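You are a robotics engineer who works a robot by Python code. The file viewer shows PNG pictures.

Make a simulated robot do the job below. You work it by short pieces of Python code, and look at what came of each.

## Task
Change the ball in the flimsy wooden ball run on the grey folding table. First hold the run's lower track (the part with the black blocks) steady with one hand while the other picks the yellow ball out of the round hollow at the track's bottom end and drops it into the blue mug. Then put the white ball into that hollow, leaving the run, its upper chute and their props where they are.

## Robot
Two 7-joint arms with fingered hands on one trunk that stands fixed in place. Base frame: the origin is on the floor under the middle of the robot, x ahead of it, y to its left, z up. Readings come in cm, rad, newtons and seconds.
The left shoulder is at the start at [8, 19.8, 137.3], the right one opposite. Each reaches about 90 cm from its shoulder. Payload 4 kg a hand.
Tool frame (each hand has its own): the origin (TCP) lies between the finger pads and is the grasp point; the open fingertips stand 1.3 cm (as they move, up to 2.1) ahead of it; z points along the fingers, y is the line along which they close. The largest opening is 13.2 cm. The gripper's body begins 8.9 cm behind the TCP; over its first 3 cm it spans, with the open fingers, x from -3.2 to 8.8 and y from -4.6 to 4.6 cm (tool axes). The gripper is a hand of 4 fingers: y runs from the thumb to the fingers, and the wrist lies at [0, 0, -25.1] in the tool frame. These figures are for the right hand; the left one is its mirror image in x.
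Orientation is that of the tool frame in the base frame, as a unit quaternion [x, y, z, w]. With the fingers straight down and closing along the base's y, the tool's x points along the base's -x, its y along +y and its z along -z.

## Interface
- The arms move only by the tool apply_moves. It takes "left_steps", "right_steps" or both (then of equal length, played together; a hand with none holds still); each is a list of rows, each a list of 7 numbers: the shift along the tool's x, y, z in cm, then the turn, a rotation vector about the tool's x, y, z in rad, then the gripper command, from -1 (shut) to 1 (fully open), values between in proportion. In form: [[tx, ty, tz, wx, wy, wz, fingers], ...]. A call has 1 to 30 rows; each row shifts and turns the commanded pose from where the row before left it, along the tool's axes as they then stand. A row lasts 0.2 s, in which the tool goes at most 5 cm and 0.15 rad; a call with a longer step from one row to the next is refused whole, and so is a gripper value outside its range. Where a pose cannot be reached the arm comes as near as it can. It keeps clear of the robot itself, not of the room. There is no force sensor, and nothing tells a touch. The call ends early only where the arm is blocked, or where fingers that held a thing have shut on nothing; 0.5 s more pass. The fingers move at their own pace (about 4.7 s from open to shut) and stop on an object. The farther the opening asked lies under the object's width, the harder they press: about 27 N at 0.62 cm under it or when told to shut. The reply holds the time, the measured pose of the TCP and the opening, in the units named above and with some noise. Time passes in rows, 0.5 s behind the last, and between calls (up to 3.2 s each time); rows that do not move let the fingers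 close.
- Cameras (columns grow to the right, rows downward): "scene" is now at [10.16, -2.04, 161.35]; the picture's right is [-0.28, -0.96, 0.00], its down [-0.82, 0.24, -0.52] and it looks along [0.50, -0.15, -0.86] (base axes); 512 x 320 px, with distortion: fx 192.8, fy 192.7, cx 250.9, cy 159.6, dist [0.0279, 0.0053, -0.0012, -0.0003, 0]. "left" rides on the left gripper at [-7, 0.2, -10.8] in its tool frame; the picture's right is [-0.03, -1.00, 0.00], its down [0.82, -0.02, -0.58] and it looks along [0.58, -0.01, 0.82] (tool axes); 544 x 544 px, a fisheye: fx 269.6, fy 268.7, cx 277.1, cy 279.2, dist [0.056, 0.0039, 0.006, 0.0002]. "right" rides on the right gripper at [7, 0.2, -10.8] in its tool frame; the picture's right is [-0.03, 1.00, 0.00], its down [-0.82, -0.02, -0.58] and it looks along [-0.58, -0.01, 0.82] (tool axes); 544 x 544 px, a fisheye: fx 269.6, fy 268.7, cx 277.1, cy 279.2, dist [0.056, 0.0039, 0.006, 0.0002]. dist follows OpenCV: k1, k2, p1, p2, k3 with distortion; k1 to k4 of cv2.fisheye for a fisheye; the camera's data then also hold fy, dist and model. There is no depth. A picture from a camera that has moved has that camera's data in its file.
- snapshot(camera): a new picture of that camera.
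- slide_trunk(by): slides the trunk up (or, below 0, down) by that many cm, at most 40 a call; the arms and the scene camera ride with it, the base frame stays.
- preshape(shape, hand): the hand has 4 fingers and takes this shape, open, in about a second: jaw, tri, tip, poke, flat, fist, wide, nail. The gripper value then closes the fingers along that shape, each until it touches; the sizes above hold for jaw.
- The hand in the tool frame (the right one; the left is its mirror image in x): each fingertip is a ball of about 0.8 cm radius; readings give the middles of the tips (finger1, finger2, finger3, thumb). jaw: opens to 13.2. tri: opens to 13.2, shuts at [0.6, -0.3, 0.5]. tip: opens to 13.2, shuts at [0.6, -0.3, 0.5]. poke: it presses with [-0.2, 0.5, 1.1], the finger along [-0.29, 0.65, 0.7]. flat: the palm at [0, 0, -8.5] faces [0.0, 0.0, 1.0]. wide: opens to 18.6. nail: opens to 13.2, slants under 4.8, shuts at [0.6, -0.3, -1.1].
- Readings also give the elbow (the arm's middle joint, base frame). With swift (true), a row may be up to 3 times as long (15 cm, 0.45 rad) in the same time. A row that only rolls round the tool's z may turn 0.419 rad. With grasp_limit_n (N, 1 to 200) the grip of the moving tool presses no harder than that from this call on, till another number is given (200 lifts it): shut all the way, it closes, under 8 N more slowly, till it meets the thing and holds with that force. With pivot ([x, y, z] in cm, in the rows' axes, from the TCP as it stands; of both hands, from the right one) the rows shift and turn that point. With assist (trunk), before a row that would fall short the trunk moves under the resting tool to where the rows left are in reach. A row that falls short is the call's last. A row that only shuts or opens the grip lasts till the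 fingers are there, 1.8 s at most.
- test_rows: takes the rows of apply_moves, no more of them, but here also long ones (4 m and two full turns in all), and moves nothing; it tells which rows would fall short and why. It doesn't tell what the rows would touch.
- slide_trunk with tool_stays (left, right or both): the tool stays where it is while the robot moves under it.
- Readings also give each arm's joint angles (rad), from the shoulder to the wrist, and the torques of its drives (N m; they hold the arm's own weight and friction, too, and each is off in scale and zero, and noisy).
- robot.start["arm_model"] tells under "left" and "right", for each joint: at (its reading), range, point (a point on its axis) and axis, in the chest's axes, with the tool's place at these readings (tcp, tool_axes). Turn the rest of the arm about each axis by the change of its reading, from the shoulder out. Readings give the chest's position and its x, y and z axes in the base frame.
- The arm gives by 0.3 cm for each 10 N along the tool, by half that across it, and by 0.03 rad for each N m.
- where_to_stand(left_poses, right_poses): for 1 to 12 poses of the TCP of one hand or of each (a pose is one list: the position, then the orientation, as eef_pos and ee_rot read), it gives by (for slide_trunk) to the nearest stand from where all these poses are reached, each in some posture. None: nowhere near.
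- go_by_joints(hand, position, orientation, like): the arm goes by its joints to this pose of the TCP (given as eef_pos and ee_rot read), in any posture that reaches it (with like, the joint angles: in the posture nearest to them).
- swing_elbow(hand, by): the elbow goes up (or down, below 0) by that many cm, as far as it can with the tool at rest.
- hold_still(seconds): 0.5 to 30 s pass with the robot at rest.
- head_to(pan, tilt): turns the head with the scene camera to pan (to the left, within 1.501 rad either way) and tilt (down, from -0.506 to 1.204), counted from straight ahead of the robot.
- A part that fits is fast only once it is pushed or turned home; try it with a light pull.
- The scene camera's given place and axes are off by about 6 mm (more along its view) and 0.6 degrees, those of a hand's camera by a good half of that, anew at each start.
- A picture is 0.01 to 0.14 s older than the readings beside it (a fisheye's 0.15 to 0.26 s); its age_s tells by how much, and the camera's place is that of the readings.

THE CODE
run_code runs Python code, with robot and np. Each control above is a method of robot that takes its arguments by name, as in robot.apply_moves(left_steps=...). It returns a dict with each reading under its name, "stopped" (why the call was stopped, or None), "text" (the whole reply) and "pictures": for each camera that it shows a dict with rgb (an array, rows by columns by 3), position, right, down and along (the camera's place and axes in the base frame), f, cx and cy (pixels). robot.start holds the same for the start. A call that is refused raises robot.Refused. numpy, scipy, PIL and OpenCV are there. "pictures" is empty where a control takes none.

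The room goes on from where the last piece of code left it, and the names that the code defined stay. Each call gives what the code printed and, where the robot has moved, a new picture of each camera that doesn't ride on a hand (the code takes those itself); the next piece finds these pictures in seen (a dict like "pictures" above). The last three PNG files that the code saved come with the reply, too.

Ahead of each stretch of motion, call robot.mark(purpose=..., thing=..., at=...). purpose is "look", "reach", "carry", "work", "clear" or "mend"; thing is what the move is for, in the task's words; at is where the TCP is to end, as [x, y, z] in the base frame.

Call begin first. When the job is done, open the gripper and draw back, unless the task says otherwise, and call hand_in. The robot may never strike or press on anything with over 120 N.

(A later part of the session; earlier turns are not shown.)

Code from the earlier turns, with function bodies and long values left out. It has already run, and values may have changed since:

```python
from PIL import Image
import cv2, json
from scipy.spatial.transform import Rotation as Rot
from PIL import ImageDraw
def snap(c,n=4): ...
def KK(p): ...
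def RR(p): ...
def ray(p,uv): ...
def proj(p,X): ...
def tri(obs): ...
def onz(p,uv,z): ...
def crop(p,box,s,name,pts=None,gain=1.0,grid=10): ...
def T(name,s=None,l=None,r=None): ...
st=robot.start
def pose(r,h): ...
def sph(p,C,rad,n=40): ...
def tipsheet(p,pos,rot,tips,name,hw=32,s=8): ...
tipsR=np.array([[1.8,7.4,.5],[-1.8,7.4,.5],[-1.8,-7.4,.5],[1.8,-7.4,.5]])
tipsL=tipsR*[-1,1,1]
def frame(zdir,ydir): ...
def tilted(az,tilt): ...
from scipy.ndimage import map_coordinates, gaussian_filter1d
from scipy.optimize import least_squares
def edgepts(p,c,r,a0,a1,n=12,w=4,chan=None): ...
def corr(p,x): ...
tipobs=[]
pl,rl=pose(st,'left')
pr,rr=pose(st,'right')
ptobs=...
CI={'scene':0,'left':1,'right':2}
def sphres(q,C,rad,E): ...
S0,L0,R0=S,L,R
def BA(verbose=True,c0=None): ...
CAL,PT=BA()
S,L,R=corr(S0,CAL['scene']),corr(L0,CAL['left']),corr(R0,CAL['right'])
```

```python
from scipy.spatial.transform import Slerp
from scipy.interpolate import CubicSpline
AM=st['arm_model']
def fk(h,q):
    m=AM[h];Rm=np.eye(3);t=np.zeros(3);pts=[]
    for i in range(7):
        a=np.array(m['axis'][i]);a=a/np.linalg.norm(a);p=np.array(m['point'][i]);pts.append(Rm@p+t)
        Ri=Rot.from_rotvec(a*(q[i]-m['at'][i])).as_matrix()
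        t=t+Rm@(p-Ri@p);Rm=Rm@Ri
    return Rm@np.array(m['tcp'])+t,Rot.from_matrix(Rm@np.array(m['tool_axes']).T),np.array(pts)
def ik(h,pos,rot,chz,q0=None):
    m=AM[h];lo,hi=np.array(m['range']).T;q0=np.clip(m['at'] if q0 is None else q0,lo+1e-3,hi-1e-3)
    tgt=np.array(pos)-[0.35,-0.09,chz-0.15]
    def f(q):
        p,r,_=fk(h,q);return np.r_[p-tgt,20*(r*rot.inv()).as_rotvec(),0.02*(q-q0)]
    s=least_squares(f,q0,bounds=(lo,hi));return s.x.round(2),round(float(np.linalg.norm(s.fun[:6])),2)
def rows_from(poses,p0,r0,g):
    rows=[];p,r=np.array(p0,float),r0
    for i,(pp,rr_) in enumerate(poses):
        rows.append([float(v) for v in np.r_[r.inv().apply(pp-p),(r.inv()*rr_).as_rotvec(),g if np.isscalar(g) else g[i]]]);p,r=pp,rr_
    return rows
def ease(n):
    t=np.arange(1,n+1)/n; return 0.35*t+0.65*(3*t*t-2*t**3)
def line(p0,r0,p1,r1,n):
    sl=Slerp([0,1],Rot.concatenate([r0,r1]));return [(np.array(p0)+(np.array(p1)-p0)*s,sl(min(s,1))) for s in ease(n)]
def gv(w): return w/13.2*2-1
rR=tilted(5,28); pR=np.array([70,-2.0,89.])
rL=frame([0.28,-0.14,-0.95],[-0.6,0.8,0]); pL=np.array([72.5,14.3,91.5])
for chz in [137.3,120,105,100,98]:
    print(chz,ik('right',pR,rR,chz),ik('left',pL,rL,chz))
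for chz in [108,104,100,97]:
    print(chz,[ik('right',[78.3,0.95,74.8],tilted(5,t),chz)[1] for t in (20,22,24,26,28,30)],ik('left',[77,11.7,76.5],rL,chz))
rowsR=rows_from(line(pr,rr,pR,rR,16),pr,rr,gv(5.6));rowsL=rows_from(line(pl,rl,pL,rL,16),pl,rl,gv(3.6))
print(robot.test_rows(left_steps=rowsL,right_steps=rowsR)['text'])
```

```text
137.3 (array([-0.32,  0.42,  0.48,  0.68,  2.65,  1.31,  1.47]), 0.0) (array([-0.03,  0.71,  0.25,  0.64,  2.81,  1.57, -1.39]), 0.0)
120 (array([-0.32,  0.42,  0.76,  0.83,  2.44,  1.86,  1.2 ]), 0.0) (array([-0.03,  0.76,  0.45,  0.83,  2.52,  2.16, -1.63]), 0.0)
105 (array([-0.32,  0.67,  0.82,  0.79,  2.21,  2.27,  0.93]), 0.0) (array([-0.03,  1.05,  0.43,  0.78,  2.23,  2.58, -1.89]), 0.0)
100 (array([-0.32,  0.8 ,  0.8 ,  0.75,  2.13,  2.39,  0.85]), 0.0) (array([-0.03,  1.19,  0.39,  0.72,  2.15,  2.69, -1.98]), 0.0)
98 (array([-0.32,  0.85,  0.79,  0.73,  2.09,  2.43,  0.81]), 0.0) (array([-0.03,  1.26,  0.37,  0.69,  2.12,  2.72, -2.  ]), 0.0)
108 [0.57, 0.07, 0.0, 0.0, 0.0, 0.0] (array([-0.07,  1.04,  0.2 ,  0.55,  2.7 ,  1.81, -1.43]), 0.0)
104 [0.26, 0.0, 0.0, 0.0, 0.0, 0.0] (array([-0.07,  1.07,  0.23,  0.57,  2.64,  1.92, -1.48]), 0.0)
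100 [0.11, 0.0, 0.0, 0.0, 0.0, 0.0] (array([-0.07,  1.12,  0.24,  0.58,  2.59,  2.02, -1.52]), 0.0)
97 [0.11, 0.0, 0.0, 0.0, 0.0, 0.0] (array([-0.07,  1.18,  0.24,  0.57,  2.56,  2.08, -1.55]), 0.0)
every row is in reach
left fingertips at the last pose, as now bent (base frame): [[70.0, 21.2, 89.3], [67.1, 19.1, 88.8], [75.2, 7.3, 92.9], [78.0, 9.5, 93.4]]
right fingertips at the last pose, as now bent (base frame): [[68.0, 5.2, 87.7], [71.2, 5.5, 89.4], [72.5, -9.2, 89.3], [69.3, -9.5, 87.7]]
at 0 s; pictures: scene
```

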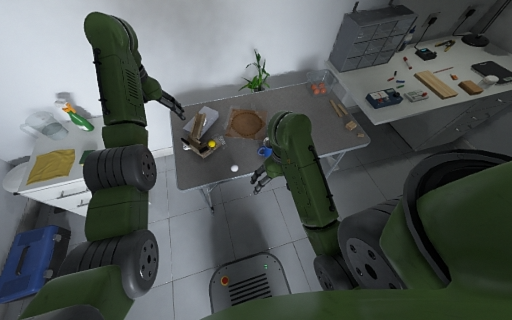

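```python
robot.mark(purpose='reach',thing='yellow ball (right hand) and lower track (left hand)',at=[float(v) for v in pR])
r=robot.preshape(shape='tip',hand='right');print(r['right_fingertips'],r['right_opening'])
r=robot.apply_moves(left_steps=rowsL,right_steps=rowsR);print(r['text'])
last=r
P1={c:snap(c,4) for c in ['left','right']}
Image.fromarray(P1['left']['rgb']).resize((1088,1088),Image.BICUBIC).save('l.png')
Image.fromarray(P1['right']['rgb']).resize((1088,1088),Image.BICUBIC).save('r.png')
```

```text
[[1.76, 7.41, 0.43], [-1.86, 7.44, 0.57], [-1.81, -7.39, 0.46], [1.73, -7.34, 0.53]] 13.21
t: 5.4
left_eef_pos: [72.37, 14.48, 91.66]
left_ee_rot: [-0.304, 0.939, -0.11, 0.113]
left_opening: 3.55
left_shape: jaw
left_fingertips: [[-1.83, 2.62, 0.5], [1.85, 2.57, 0.45], [1.85, -2.55, 0.52], [-1.82, -2.62, 0.48]]
left_joint angles: [-0.033, 0.705, 0.204, 0.749, 2.786, 1.63, -1.407]
left_joint torques: [-0.58, 13.72, 18.9, 8.97, -0.12, -0.12, -0.16]
left_elbow: [34.35, 18.89, 116.73]
right_eef_pos: [70.01, -2.03, 88.94]
right_ee_rot: [-0.042, 0.969, 0.011, 0.243]
right_opening: 5.6
right_shape: tip
right_fingertips: [[1.83, 3.53, 0.53], [-1.82, 3.56, 0.48], [-1.76, -3.53, 0.58], [1.8, -3.56, 0.45]]
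right_joint angles: [-0.321, 0.436, 0.384, 0.815, 2.634, 1.368, 1.44]
right_joint torques: [0.96, 15.31, 12.45, 7.62, -0.24, -0.35, 0.16]
right_elbow: [28.74, -12.74, 112.85]
left joints allow a turn about the tool's z of: [1.571, -4.363]
right joints allow a turn about the tool's z of: [1.571, -4.538]
trunk travel left (down, up): [-78.2, 5.8]
chest position: [0.52, 0.07, 136.99]
chest axes: [[1.0, 0.0, -0.0034], [0.0, 1.0, -0.0004], [0.0034, 0.0004, 1.0]]
head pan, tilt: [-0.288, 1.025]
at 5 s; pictures: scene, l.png, r.png
```

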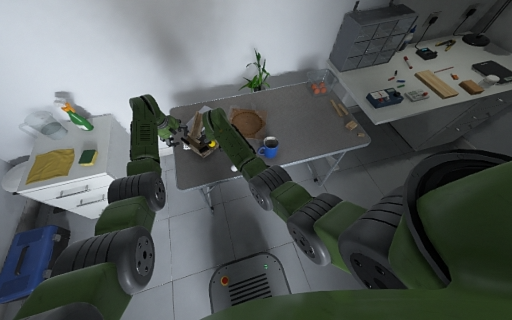

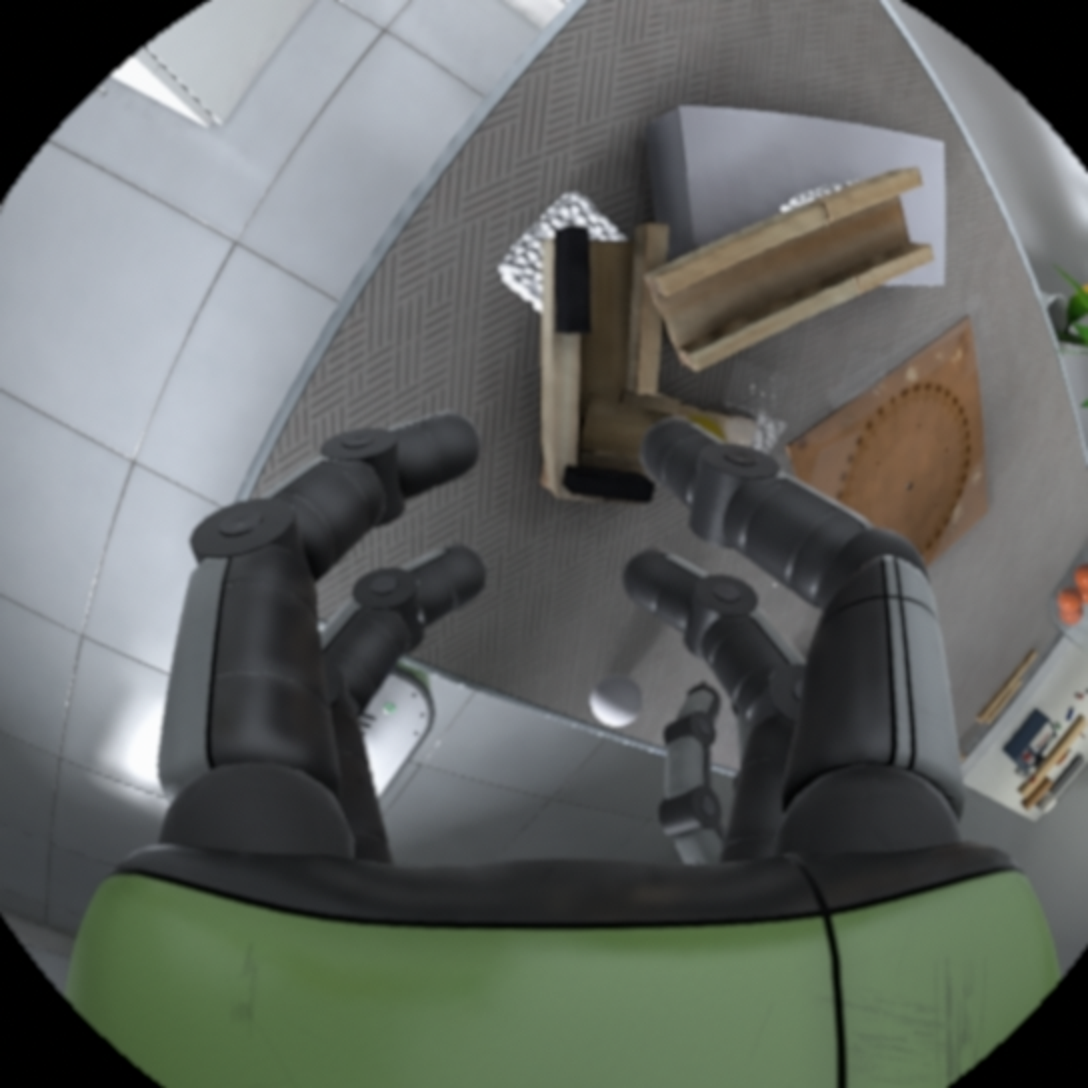

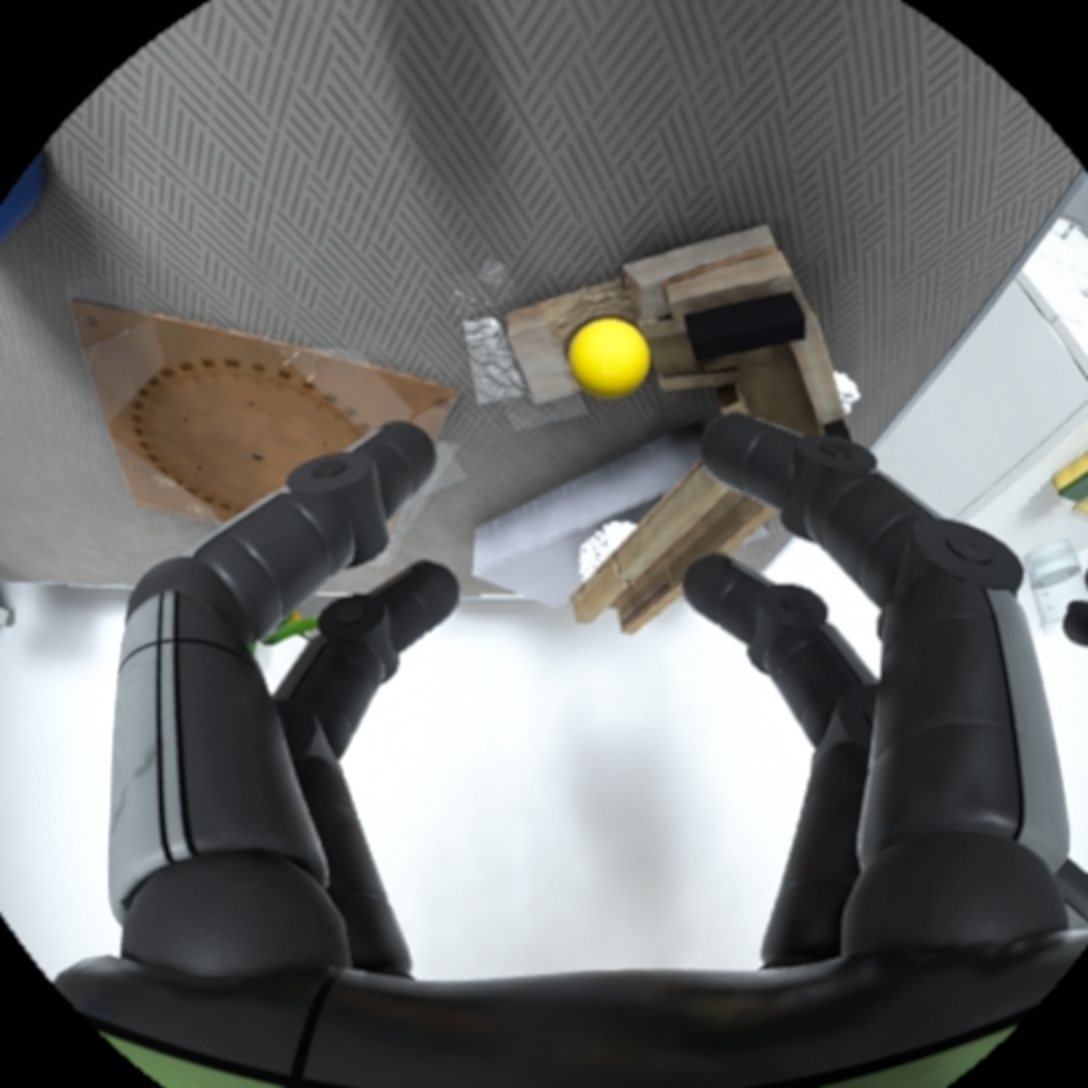

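```python
P1={c:snap(c,8) for c in ['left','right','scene']}
crop(P1['left'],(240,85,400,260),7,'l.png',gain=1.5)
crop(P1['right'],(220,105,440,240),6,'r.png',gain=1.3)
crop(P1['scene'],(170,90,300,180),9,'s.png',gain=1.4)
rs=[robot.snapshot(camera='left') for i in range(2)];print(rs[0].keys());print(rs[0]['text'])
```

```text
dict_keys(['stopped', 'text', 'taken', 'pictures'])
taken
at 5 s; pictures: l.png, r.png, s.png
```

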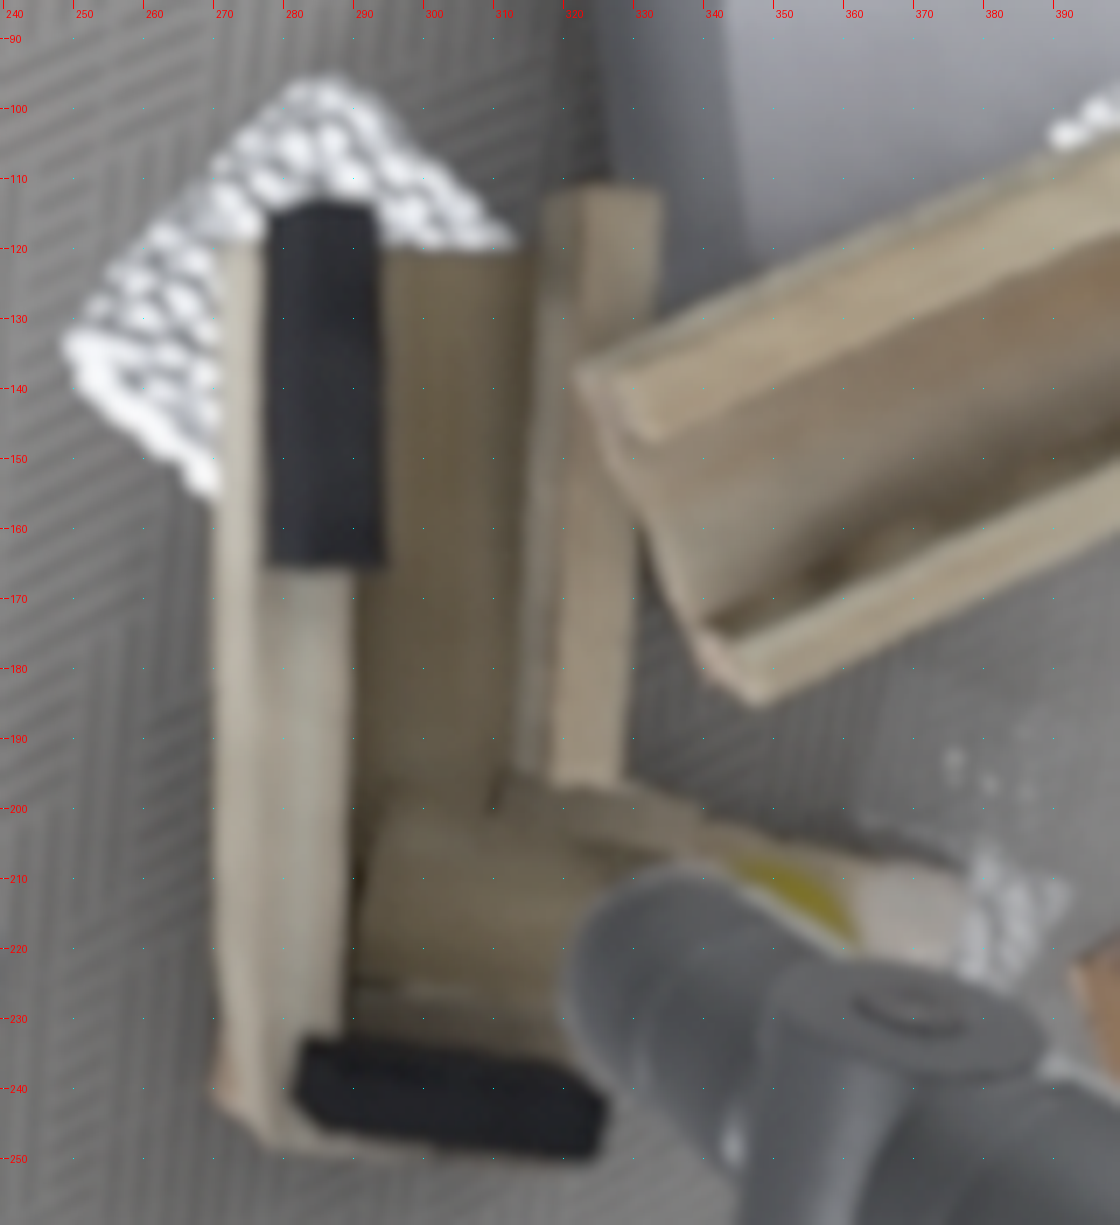

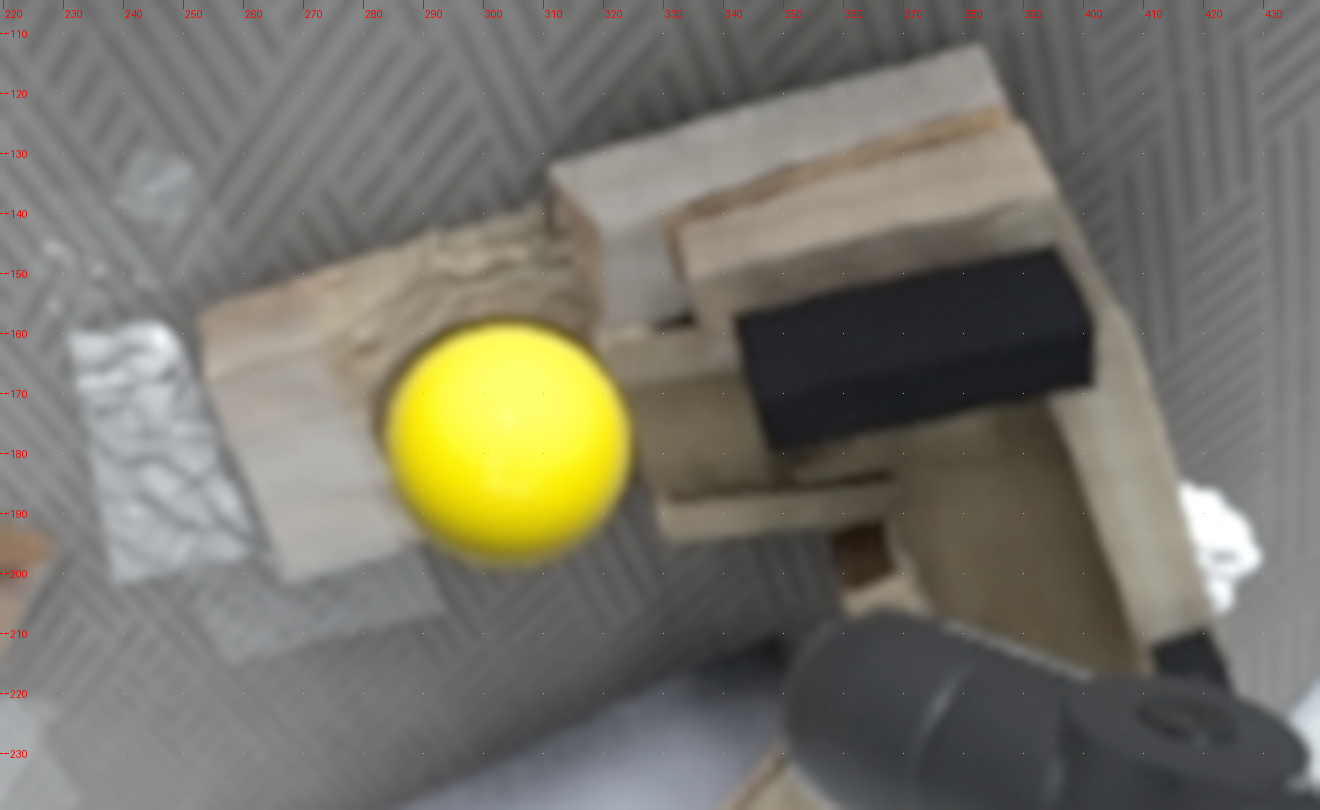

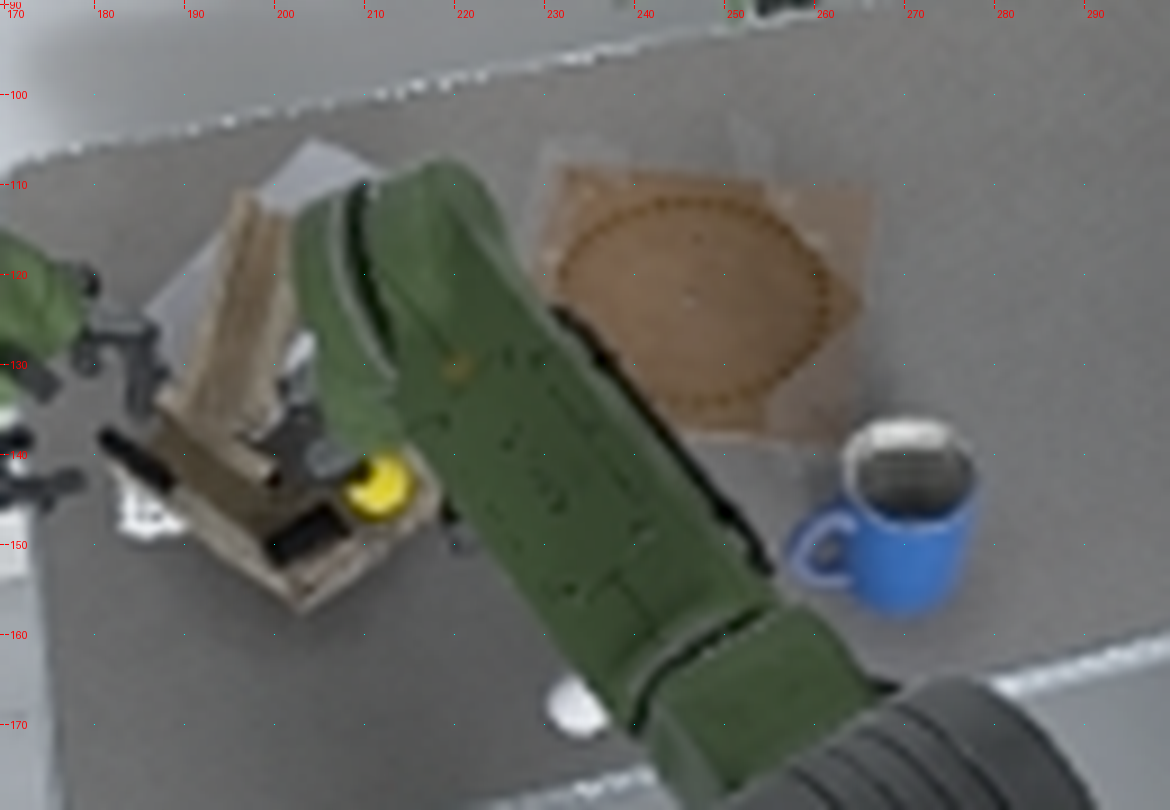

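```python
L1r,R1r,S1r=P1['left'],P1['right'],P1['scene']
def ballfit(p,c,r,a0=0,a1=350,chan=None,w=4,n=36):
    E=edgepts(p,c,r,a0,a1,n=n,w=w,chan=chan);D=np.array([ray(p,e)[1] for e in E])
    def f(x): return (np.arccos(np.clip(D@ray(p,x[:2])[1],-1,1))-x[2])*p['f']
    s=least_squares(f,[c[0],c[1],r/p['f']],loss='soft_l1',f_scale=.4,x_scale=[1,1,.004]);return s.x[:2],s.x[2],np.std(s.fun)
YC=[.5,.5,-1]
for nm,p,c,r in [('R1',R1r,(304,178.5),20.5),('R0',R0,(362.1,353),8.6),('L0',L0,(363.8,74.6),12)]:
    u,a,sd=ballfit(p,c,r,chan=YC);q=corr(p,CAL['right' if nm[0]=='R' else 'left'])
    print(nm,u,sd,'rad',np.sin(a)*np.linalg.norm(PT['yellow']-q['position']),proj(q,PT['yellow']))
    if nm=='R1': uy=u
ptobs['yellow'].append(('right',R1r,uy))
u,a,sd=ballfit(L1r,(307,350),13);print(u,sd,np.sin(a)*np.linalg.norm(PT['white']-corr(L1r,CAL['left'])['position']),proj(corr(L1r,CAL['left']),PT['white']))
ptobs['white'].append(('left',L1r,u))
ptobs['mat']+= [('left',L1r,(391.5,223)),('right',R1r,(229.5,195))]
ptobs['mug'].append(('scene',S1r,(270.6,142)))
ptobs['b1 top inner corner']=[('left',L1r,(286.5,239)),('right',R1r,(401.5,168.5)),('right',R0,(400,348.5))]
ptobs['b1 top inner end']=[('left',L1r,(326.7,242)),('right',R1r,(347.5,179.5)),('right',R0,(380.5,353.8))]
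ptobs['b1 top outer end']=[('left',L1r,(324.7,250.7)),('right',R1r,(345,170.5)),('left',L0,(352,97.3))]
tj=lambda w:np.array([[1.8,w,.5],[-1.8,w,.5],[-1.8,-w,.5],[1.8,-w,.5]])
def addtips(cam,p,pos,rot,tips,ranges):
    q=corr(p,CAL[cam])
    for tp,rg in zip(tips,ranges):
        if rg is None: continue
        C=pos+rot.apply(tp);c=proj(q,C)[0];rad=np.linalg.norm(proj(q,sph(q,C,.8))-c,axis=1).mean()
        tipobs.append((cam,p,C,edgepts(p,c,rad,*rg,w=3)))
addtips('left',L1r,*pose(last,'left'),tj(2.59)*[-1,1,1],[(-100,50),(-90,50),(-230,-80),None])
addtips('right',R1r,*pose(last,'right'),tj(3.56),[None,(-220,-80),(-100,40),(-100,40)])
CAL,PT=BA()
V={'S0':corr(S0,CAL['scene']),'L0':corr(L0,CAL['left']),'R0':corr(R0,CAL['right']),'S1':corr(S1r,CAL['scene']),'L1':corr(L1r,CAL['left']),'R1':corr(R1r,CAL['right'])}
def TT(name,**k):
    X,e=tri([(V[a],b) for a,b in k.items()]);print(name,X,e);return X
TT('base corner bottom',R1=(383,111.5),R0=(391.7,324),L1=(269.5,242))
TT('base end bottom',R1=(310.7,132.5),R0=(364.8,335.5))
TT('base end top',R1=(319.5,142.5),R0=(369,341.5),L0=(358,102))
TT('plate near bottom',R1=(252.5,157),R0=(340,344.7))
TT('plate near top',R1=(254,167),R0=(341,349),L0=(390,84))
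TT('plate far top',R1=(266.5,202),R0=(345,363),L0=(384.5,54.5),L1=(377,209.5))
TT('B rail far end top',R1=(330.5,195),L0=(348.5,62.3),L1=(340,199.5))
TT('B rail near end',R1=(319,160),R0=(367,343.5))
TT('b2 low top inner',L1=(294.5,166),L0=(297,60.5),R0=(410,363))
TT('b2 low bottom inner',R1=(411.5,213),R0=(409,361),L1=(290,165.5))
TT('b2 low bottom outer',R1=(421,209.5),R0=(412.5,359),L1=(277.5,165.8))
TT('b2 high top inner',L1=(293,113.5),L0=(278,35))
TT('inner wall low end outer',L1=(328.5,196),L0=(334,64.5),R1=(360,205))
TT('inner wall low end inner',L1=(318.3,196.5),L0=(328,69),R1=(370,200.5))
TT('inner wall hi end outer',L1=(334,111.5),L0=(302,16))
TT('inner wall hi end inner',L1=(323,111),L0=(295.3,20))
TT('outer wall top corner',L1=(278,248.5),L0=(322,113),R1=(395.5,137.5))
TT('chute low right top',L1=(347.5,185.5),L0=(336,52),R0=(388.5,375.5))
TT('chute low left',L1=(321.5,137.5),L0=(304,34.5))
```

```text
R1 [304.30022481 177.95543388] 0.14192190752732686 rad 1.9366946490043748 [[304.45169335 178.23776071]]
R0 [362.18158552 352.83002334] 0.10591858268759208 rad 1.9475901631298425 [[361.94218886 353.1644283 ]]
L0 [363.81334407  75.21359439] 0.40656469120698346 rad 1.9007521966927852 [[363.64467378  74.66659723]]
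[307.83881722 349.9672603 ] 0.7834329203809612 2.0233343738720153 [[308.17458369 347.94316443]]
left tip 0.75 0.71
left tip 0.24 0.36
left tip -0.0 0.21
left tip 0.71 0.47
right tip -0.08 0.57
right tip -0.67 0.13
right tip 0.21 0.88
right tip 0.51 0.2
left tip -0.16 0.65
left tip -0.32 0.53
left tip -0.79 0.64
right tip 0.41 0.61
right tip -1.22 0.61
right tip 0.22 1.64
yellow [77.78  0.91 74.15] [[0.1, 0.1], [-0.3, 0.2], [-0.3, 0.1], [0.0, 0.1]]
white [59.43 -7.5  74.08] [[-0.1, -0.4], [-0.3, 0.6], [-0.1, 0.1], [0.2, -0.3]]
mat [82.42 -6.98 72.27] [[-0.5, 0.5], [0.5, 0.7], [-0.1, 0.2], [0.4, -0.6], [0.2, -0.2]]
mug [ 64.5  -28.34  81.61] [[0.2, 0.0], [0.2, -0.2], [-0.0, -0.3]]
b2 [81.63 15.5  78.94] [[0.2, 0.6], [0.3, -0.3], [0.6, -0.2]]
b1 top inner corner [72.37  8.02 77.81] [[1.3, -0.3], [0.5, -0.5], [0.8, -0.6]]
b1 top inner end [74.4   3.84 77.66] [[0.1, -0.1], [-0.0, -0.5], [0.2, 1.0]]
b1 top outer end [73.48  3.39 77.67] [[0.1, -0.2], [0.1, -0.1], [0.3, 0.1]]
[[-6.4900e-02 -2.5160e-01  7.0000e-01  4.7000e-03 -9.0000e-04 -3.2000e-03]
 [-1.5290e-01  2.6720e-01  1.7890e-01 -6.6000e-03  2.3000e-03  2.8000e-03]
 [-3.8000e-01 -1.8710e-01  1.0781e+00 -4.0000e-04 -1.4000e-03  3.0000e-04]] 0.7958693429474782
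base corner bottom [70.36  7.14 72.32] [0.04, 0.03, 0.03]
base end bottom [73.33  1.07 72.64] [0.08, 0.08]
base end top [73.01  1.55 74.74] [0.03, 0.02, 0.03]
plate near bottom [76.89 -4.21 72.07] [0.14, 0.14]
plate near top [77.04 -4.12 73.37] [0.17, 0.19, 0.08]
plate far top [81.96 -2.52 73.6 ] [0.2, 0.09, 0.06, 0.19]
B rail far end top [79.42  3.83 74.7 ] [0.05, 0.08, 0.04]
B rail near end [77.07  2.57 71.9 ] [0.05, 0.05]
b2 low top inner [78.45 12.14 77.94] [0.27, 0.1, 0.18]
b2 low bottom inner [78.42 12.16 77.22] [0.04, 0.08, 0.11]
b2 low bottom outer [77.78 13.03 77.12] [0.02, 0.04, 0.03]
b2 high top inner [82.06 15.16 78.96] [0.1, 0.1]
inner wall low end outer [78.51  6.46 76.69] [0.06, 0.04, 0.02]
inner wall low end inner [77.77  7.33 76.6 ] [0.08, 0.1, 0.04]
inner wall hi end outer [85.51 11.74 77.48] [0.04, 0.04]
inner wall hi end inner [84.78 12.68 77.5 ] [0.01, 0.01]
outer wall top corner [70.67  7.49 75.89] [0.09, 0.24, 0.16]
chute low right top [80.07  6.79 79.48] [0.11, 0.16, 0.12]
chute low left [82.48 11.37 77.93] [0.0, 0.0]
at 5 s; pictures: none, as the robot has not moved
```

```python
for h,p,rd in [('left',L0,st),('left',L1r,last),('right',R0,st),('right',R1r,last)]:
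    pp,ro=pose(rd,h);print(h,ro.inv().apply(p['position']-pp).round(2),(ro.inv()*Rot.from_matrix(RR(p))).as_rotvec().round(4))
for i in range(3):
    p=robot.snapshot(camera='right')['pictures']['right'];print(p['position'],p['along'],p['right'])
# top-down rectification of the table for a check
def ortho(p,z,x0,x1,y0,y1,s=20):
    xs=np.arange(x1,x0,-1/s);ys=np.arange(y1,y0,-1/s);X,Y=np.meshgrid(xs,ys,indexing='ij')
    U=proj(p,np.c_[X.ravel(),Y.ravel(),np.full(X.size,z)]).reshape(X.shape+(2,)).astype(np.float32)
    return cv2.remap(p['rgb'],U[...,0],U[...,1],cv2.INTER_CUBIC)
ims=[ortho(V[k],72.1,55,100,-30,22,12) for k in ['L0','L1','R0','R1']]
Image.fromarray(np.vstack([np.hstack(ims[:2]),np.hstack(ims[2:])])).save('o.png')
```

```text
left [ -7.13   0.17 -10.66] [-0.4759  0.4897 -1.5416]
left [ -7.04   0.08 -10.67] [-0.4764  0.4904 -1.539 ]
right [  6.82   0.27 -10.77] [-0.4776 -0.4889  1.542 ]
right [  7.     0.14 -10.94] [-0.476  -0.4884  1.5401]
[58.71 -2.88 95.28] [ 0.8912  0.0637 -0.449 ] [-0.0651  0.9978  0.012 ]
[58.71 -2.88 95.28] [ 0.8912  0.0637 -0.449 ] [-0.0651  0.9978  0.012 ]
[58.71 -2.88 95.28] [ 0.8912  0.0637 -0.449 ] [-0.0651  0.9978  0.012 ]
at 5 s; pictures: o.png
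```

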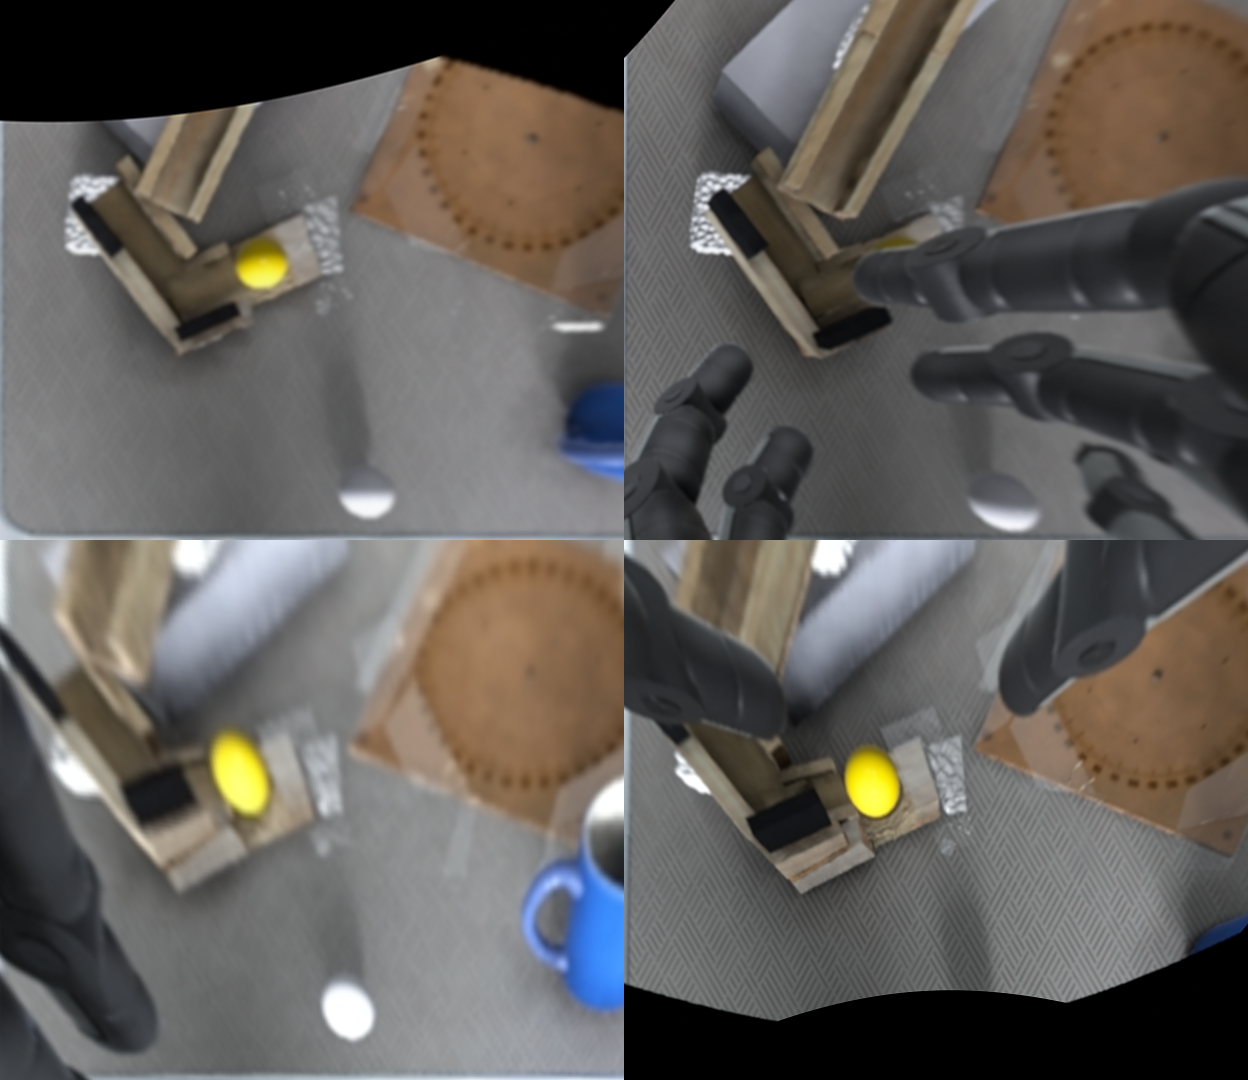

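```python
MNT={'left':(np.array([-7,.18,-10.8]),Rot.from_rotvec([-0.4765,0.4893,-1.5407])),'right':(np.array([7,.18,-10.8]),Rot.from_rotvec([-0.4765,-0.4893,1.5407]))}
def toolpose(h,p):
    ro=Rot.from_matrix(RR(p))*MNT[h][1].inv();return p['position']-ro.apply(MNT[h][0]),ro
new=[]
for cam,p,C,E in tipobs:
    pp,ro=pose(st if (p is L0 or p is R0) else last,cam);tp=ro.inv().apply(C-pp);p2,r2=toolpose(cam,p);new.append((cam,p,p2+r2.apply(tp),E))
tipobs=new
def darkdot(p,X,q,w=4):
    u=proj(q,X)[0];g=cv2.GaussianBlur(p['rgb'][...,0].astype(np.float32),(0,0),0.8)
    x0,y0=int(round(u[0])),int(round(u[1]));a=g[y0-w:y0+w+1,x0-w:x0+w+1];wt=np.clip((a.min()+np.median(a))/2-a,0,None)
    yy,xx=np.mgrid[-w:w+1,-w:w+1];return np.array([x0+(wt*xx).sum()/wt.sum(),y0+(wt*yy).sum()/wt.sum()])
Xd=[100-135/12,22-535/12,72.1]
ptobs['dot']=[(c,p,darkdot(p,Xd,V[k])) for c,p,k in [('left',L0,'L0'),('left',L1r,'L1'),('right',R0,'R0'),('right',R1r,'R1')]]
CAL,PT=BA()
def mkV():
    return {'S0':corr(S0,CAL['scene']),'L0':corr(L0,CAL['left']),'R0':corr(R0,CAL['right']),'S1':corr(S1r,CAL['scene']),'L1':corr(L1r,CAL['left']),'R1':corr(R1r,CAL['right'])}
V=mkV()
def tool_on_x(h,praw,uv,x):
    pp,ro=toolpose(h,praw);o,d=ray(corr(praw,CAL[h]),uv);o=ro.inv().apply(o-pp);d=ro.inv().apply(d);return (o+d*(x-o[0])/d[0]).round(2)
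for nm,uv,x in [('R dip',(419,227),2.7),('R pip',(485,275),2.9),('R thumb dip',(165,235),2.7),('R f2 dip',(395,304),-.9)]: print(nm,tool_on_x('right',R1r,uv,x))
for nm,uv,x in [('L dip',(178,220),-2.7),('L pip',(120,262),-2.9),('L thumb dip',(370,230),-2.7),('L f2 dip',(191,293),.9)]: print(nm,tool_on_x('left',L1r,uv,x))
TT('base corner bottom',R1=(383,111.5),R0=(391.7,324),L1=(269.5,242))
TT('base end top',R1=(319.5,142.5),L0=(358,102))
TT('base end top inner',R1=(319.5,160),L0=(355.5,90.5))
TT('plate near top',R1=(254,167),R0=(341,349),L0=(390,84))
TT('plate far top',R1=(266.5,202),R0=(345,363),L0=(384.5,54.5),L1=(377,209.5))
TT('B rail far end top',R1=(330.5,195),L0=(348.5,62.3),L1=(340,199.5))
TT('b2 low top inner',L1=(294.5,166),L0=(297,60.5),R0=(410,363))
TT('b2 low bottom inner',R1=(411.5,213),R0=(409,361),L1=(290,165.5))
TT('b2 low bottom outer',R1=(421,209.5),R0=(412.5,359),L1=(277.5,165.8))
TT('inner wall low end outer',L1=(328.5,196),L0=(334,64.5),R1=(360,205))
TT('inner wall low end inner',L1=(318.3,196.5),L0=(328,69),R1=(370,200.5))
TT('outer wall top corner',L1=(278,248.5),L0=(322,113),R1=(395.5,137.5))
TT('outer wall bottom corner',L1=(273,245),R1=(389.5,124.5))
def line3(name,obs,xs):
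    ns=[];ds=[]
    for k,uvs in obs.items():
        D=np.array([ray(V[k],u)[1] for u in uvs]);n=np.linalg.svd(D)[2][-1];ns.append(n);ds.append(n@V[k]['position'])
    ns=np.array(ns);ds=np.array(ds)
    print(name,[np.r_[x,np.linalg.lstsq(ns[:,1:],ds-ns[:,0]*x,rcond=None)[0]].round(2).tolist() for x in xs])
line3('wall top inner edge',{'L1':[(290.2,168),(290,200),(288.7,230)],'R1':[(395,173),(402.5,192),(410.5,213)]},[73,75,77,78.4])
line3('wall top outer edge',{'L1':[(277,168),(277,200),(277.5,230)],'R1':[(408,160),(414.5,181),(421,207)]},[73,75,77,78.4])
line3('wall bottom outer edge',{'L1':[(270.2,160),(270,200),(270.3,220)],'L0':[(285,64),(300,84.5),(315,104)]},[73,75,77,78.4])
for k in ['L0','L1']: print(V[k]['position'])
```

```text
left tip 0.71 0.44
left tip 0.14 0.41
left tip -0.47 0.27
left tip -0.05 0.23
right tip 0.62 0.63
right tip -0.13 0.24
right tip -0.23 0.19
right tip -0.43 0.95
left tip -0.39 0.43
left tip -0.51 0.3
left tip -0.12 0.11
right tip -0.05 0.29
right tip -0.32 0.23
right tip 1.11 1.97
yellow [77.91  1.05 74.17] [[0.1, 0.1], [-0.3, 0.2], [-0.4, -0.0], [0.0, 0.2]]
white [59.64 -7.33 74.01] [[-0.1, -0.4], [-0.3, 0.6], [-0.3, 0.2], [0.0, -0.3]]
mat [82.56 -6.83 72.21] [[-0.5, 0.6], [0.4, 0.7], [-0.1, 0.0], [0.7, -0.5], [0.3, -0.3]]
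mug [ 64.68 -28.24  81.39] [[0.4, -0.0], [0.3, -0.4], [-0.0, -0.2]]
b2 [81.71 15.56 79.13] [[0.3, 0.5], [0.3, -0.3], [0.6, -0.2]]
b1 top inner corner [72.51  8.15 77.86] [[1.1, -0.2], [0.4, -0.3], [0.7, -0.8]]
b1 top inner end [74.55  3.97 77.67] [[0.1, -0.1], [0.0, -0.4], [0.2, 0.8]]
b1 top outer end [73.64  3.52 77.67] [[0.1, -0.1], [0.1, -0.1], [0.2, 0.0]]
dot [ 88.65 -22.22  72.2 ] [[0.7, -0.1], [-0.4, -0.5], [1.1, 0.4], [-0.6, -0.4]]
[[-1.2050e-01 -2.7330e-01  7.8730e-01  5.2000e-03 -2.2000e-03 -2.2000e-03]
 [-2.9000e-02  1.5060e-01  2.6460e-01 -4.1000e-03 -1.1000e-03  5.0000e-04]
 [-4.2670e-01 -7.6200e-02  1.1622e+00  1.0000e-03  3.2000e-03  5.2000e-03]] 0.8021918417637373
R dip [ 2.7  4.8 -1.5]
R pip [ 2.9   5.2  -4.88]
R thumb dip [ 2.7  -4.19 -1.72]
R f2 dip [-0.9   4.64 -1.51]
L dip [-2.7   4.   -1.12]
L pip [-2.9   4.69 -4.59]
L thumb dip [-2.7  -3.38 -1.7 ]
L f2 dip [ 0.9  4.  -1.2]
base corner bottom [70.49  7.3  72.39] [0.01, 0.01, 0.01]
base end top [73.16  1.67 74.67] [0.02, 0.02]
base end top inner [75.12  2.15 74.5 ] [0.13, 0.13]
plate near top [77.18 -3.97 73.36] [0.16, 0.18, 0.07]
plate far top [82.09 -2.37 73.59] [0.22, 0.1, 0.07, 0.22]
B rail far end top [79.54  3.97 74.72] [0.05, 0.1, 0.05]
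b2 low top inner [78.56 12.24 78.08] [0.25, 0.08, 0.18]
b2 low bottom inner [78.52 12.27 77.35] [0.07, 0.07, 0.11]
b2 low bottom outer [77.88 13.14 77.27] [0.04, 0.06, 0.02]
inner wall low end outer [78.63  6.59 76.74] [0.05, 0.04, 0.02]
inner wall low end inner [77.89  7.46 76.66] [0.08, 0.1, 0.03]
outer wall top corner [70.82  7.61 75.93] [0.11, 0.22, 0.12]
outer wall bottom corner [70.69  7.46 74.21] [0.03, 0.03]
wall top inner edge [[73.0, 7.67, 76.21], [75.0, 9.3, 76.72], [77.0, 10.94, 77.23], [78.4, 12.09, 77.59]]
wall top outer edge [[73.0, 9.54, 76.99], [75.0, 11.06, 77.12], [77.0, 12.59, 77.25], [78.4, 13.65, 77.35]]
wall bottom outer edge [[73.0, 9.56, 74.2], [75.0, 11.32, 75.21], [77.0, 13.08, 76.22], [78.4, 14.31, 76.92]]
[ 70.92372611  15.04169952 122.79064091]
[ 74.70576953  20.04492701 102.63099883]
at 5 s; pictures: none, as the robot has not moved
```

```python
def axes(az,slope=0):
    a=np.radians(az);s=np.radians(slope);x=np.array([np.cos(a)*np.cos(s),np.sin(a)*np.cos(s),np.sin(s)]);y=np.array([-np.sin(a),np.cos(a),0]);return np.c_[x,y,np.cross(x,y)]
YB=np.array([77.9,1.03,74.15])
W0=np.array([78.2,12.7,77.27]);AW=axes(37.8,7.0)
AB=axes(18);B0=np.array([77.9,1.03,0])
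AC=axes(-28,23);C0=np.array([80.2,6.9,79.5])
BOX={'outer':(W0,AW,[-9.1,-.53,-2.3],[4.7,.53,0]),
'floorA':(W0,AW,[-4,-5,-2.3],[4.7,.5,-1.7]),
'b2':(W0,AW,[0,-.55,0],[4.7,.5,1.7]),
'inner':(W0,AW,[-3.5,-5.1,-2.3],[5.35,-3.95,-.25]),
'plate':(B0,AB,[-2.3,-4.6,72],[2.95,2.2,73.5]),
'floorB':(B0,AB,[-2.4,2.2,72],[2.45,8,74.4]),
'railfar':(B0,AB,[1.6,2.2,72],[2.45,5.5,74.72]),
'basenear':(B0,AB,[-4.6,2.0,72],[-1.6,8.2,74.65]),
'b1':(np.array([74.55,3.97,77.7]),axes(116,2),[0,0,-1.8],[4.65,1.03,0]),
'wallB':(np.array([74.55,3.97,77.7]),axes(116,2),[-.3,.6,-3.2],[4.9,1.75,-1.8]),
'chute':(C0,AC,[0,0,-1.9],[13,5.0,0]),
}
def wire(p,box,s,name,gain=1.3,keys=None,extra=None):
    crop(p,box,s,name,gain=gain);im=Image.open(name);d=ImageDraw.Draw(im)
    cols=['red','lime','cyan','yellow','magenta','orange','blue']
    for j,(k,(o,A,lo,hi)) in enumerate(BOX.items()):
        if keys and k not in keys: continue
        c=np.array([[x,y,z] for x in(lo[0],hi[0]) for y in(lo[1],hi[1]) for z in(lo[2],hi[2])]);w=o+c@A.T
        for a in range(8):
            for b in (1,2,4):
                if not a&b:
                    U=(proj(p,np.linspace(w[a],w[a|b],6))-box[:2]+.5)*s;d.line([tuple(u) for u in U],fill=cols[j%7])
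    im.save(name)
wire(V['L1'],(240,70,480,260),5,'l.png');wire(V['R1'],(220,105,440,330),5,'r.png');wire(V['R0'],(310,310,430,425),9,'s.png')
```

```text
at 5 s; pictures: l.png, r.png, s.png
```

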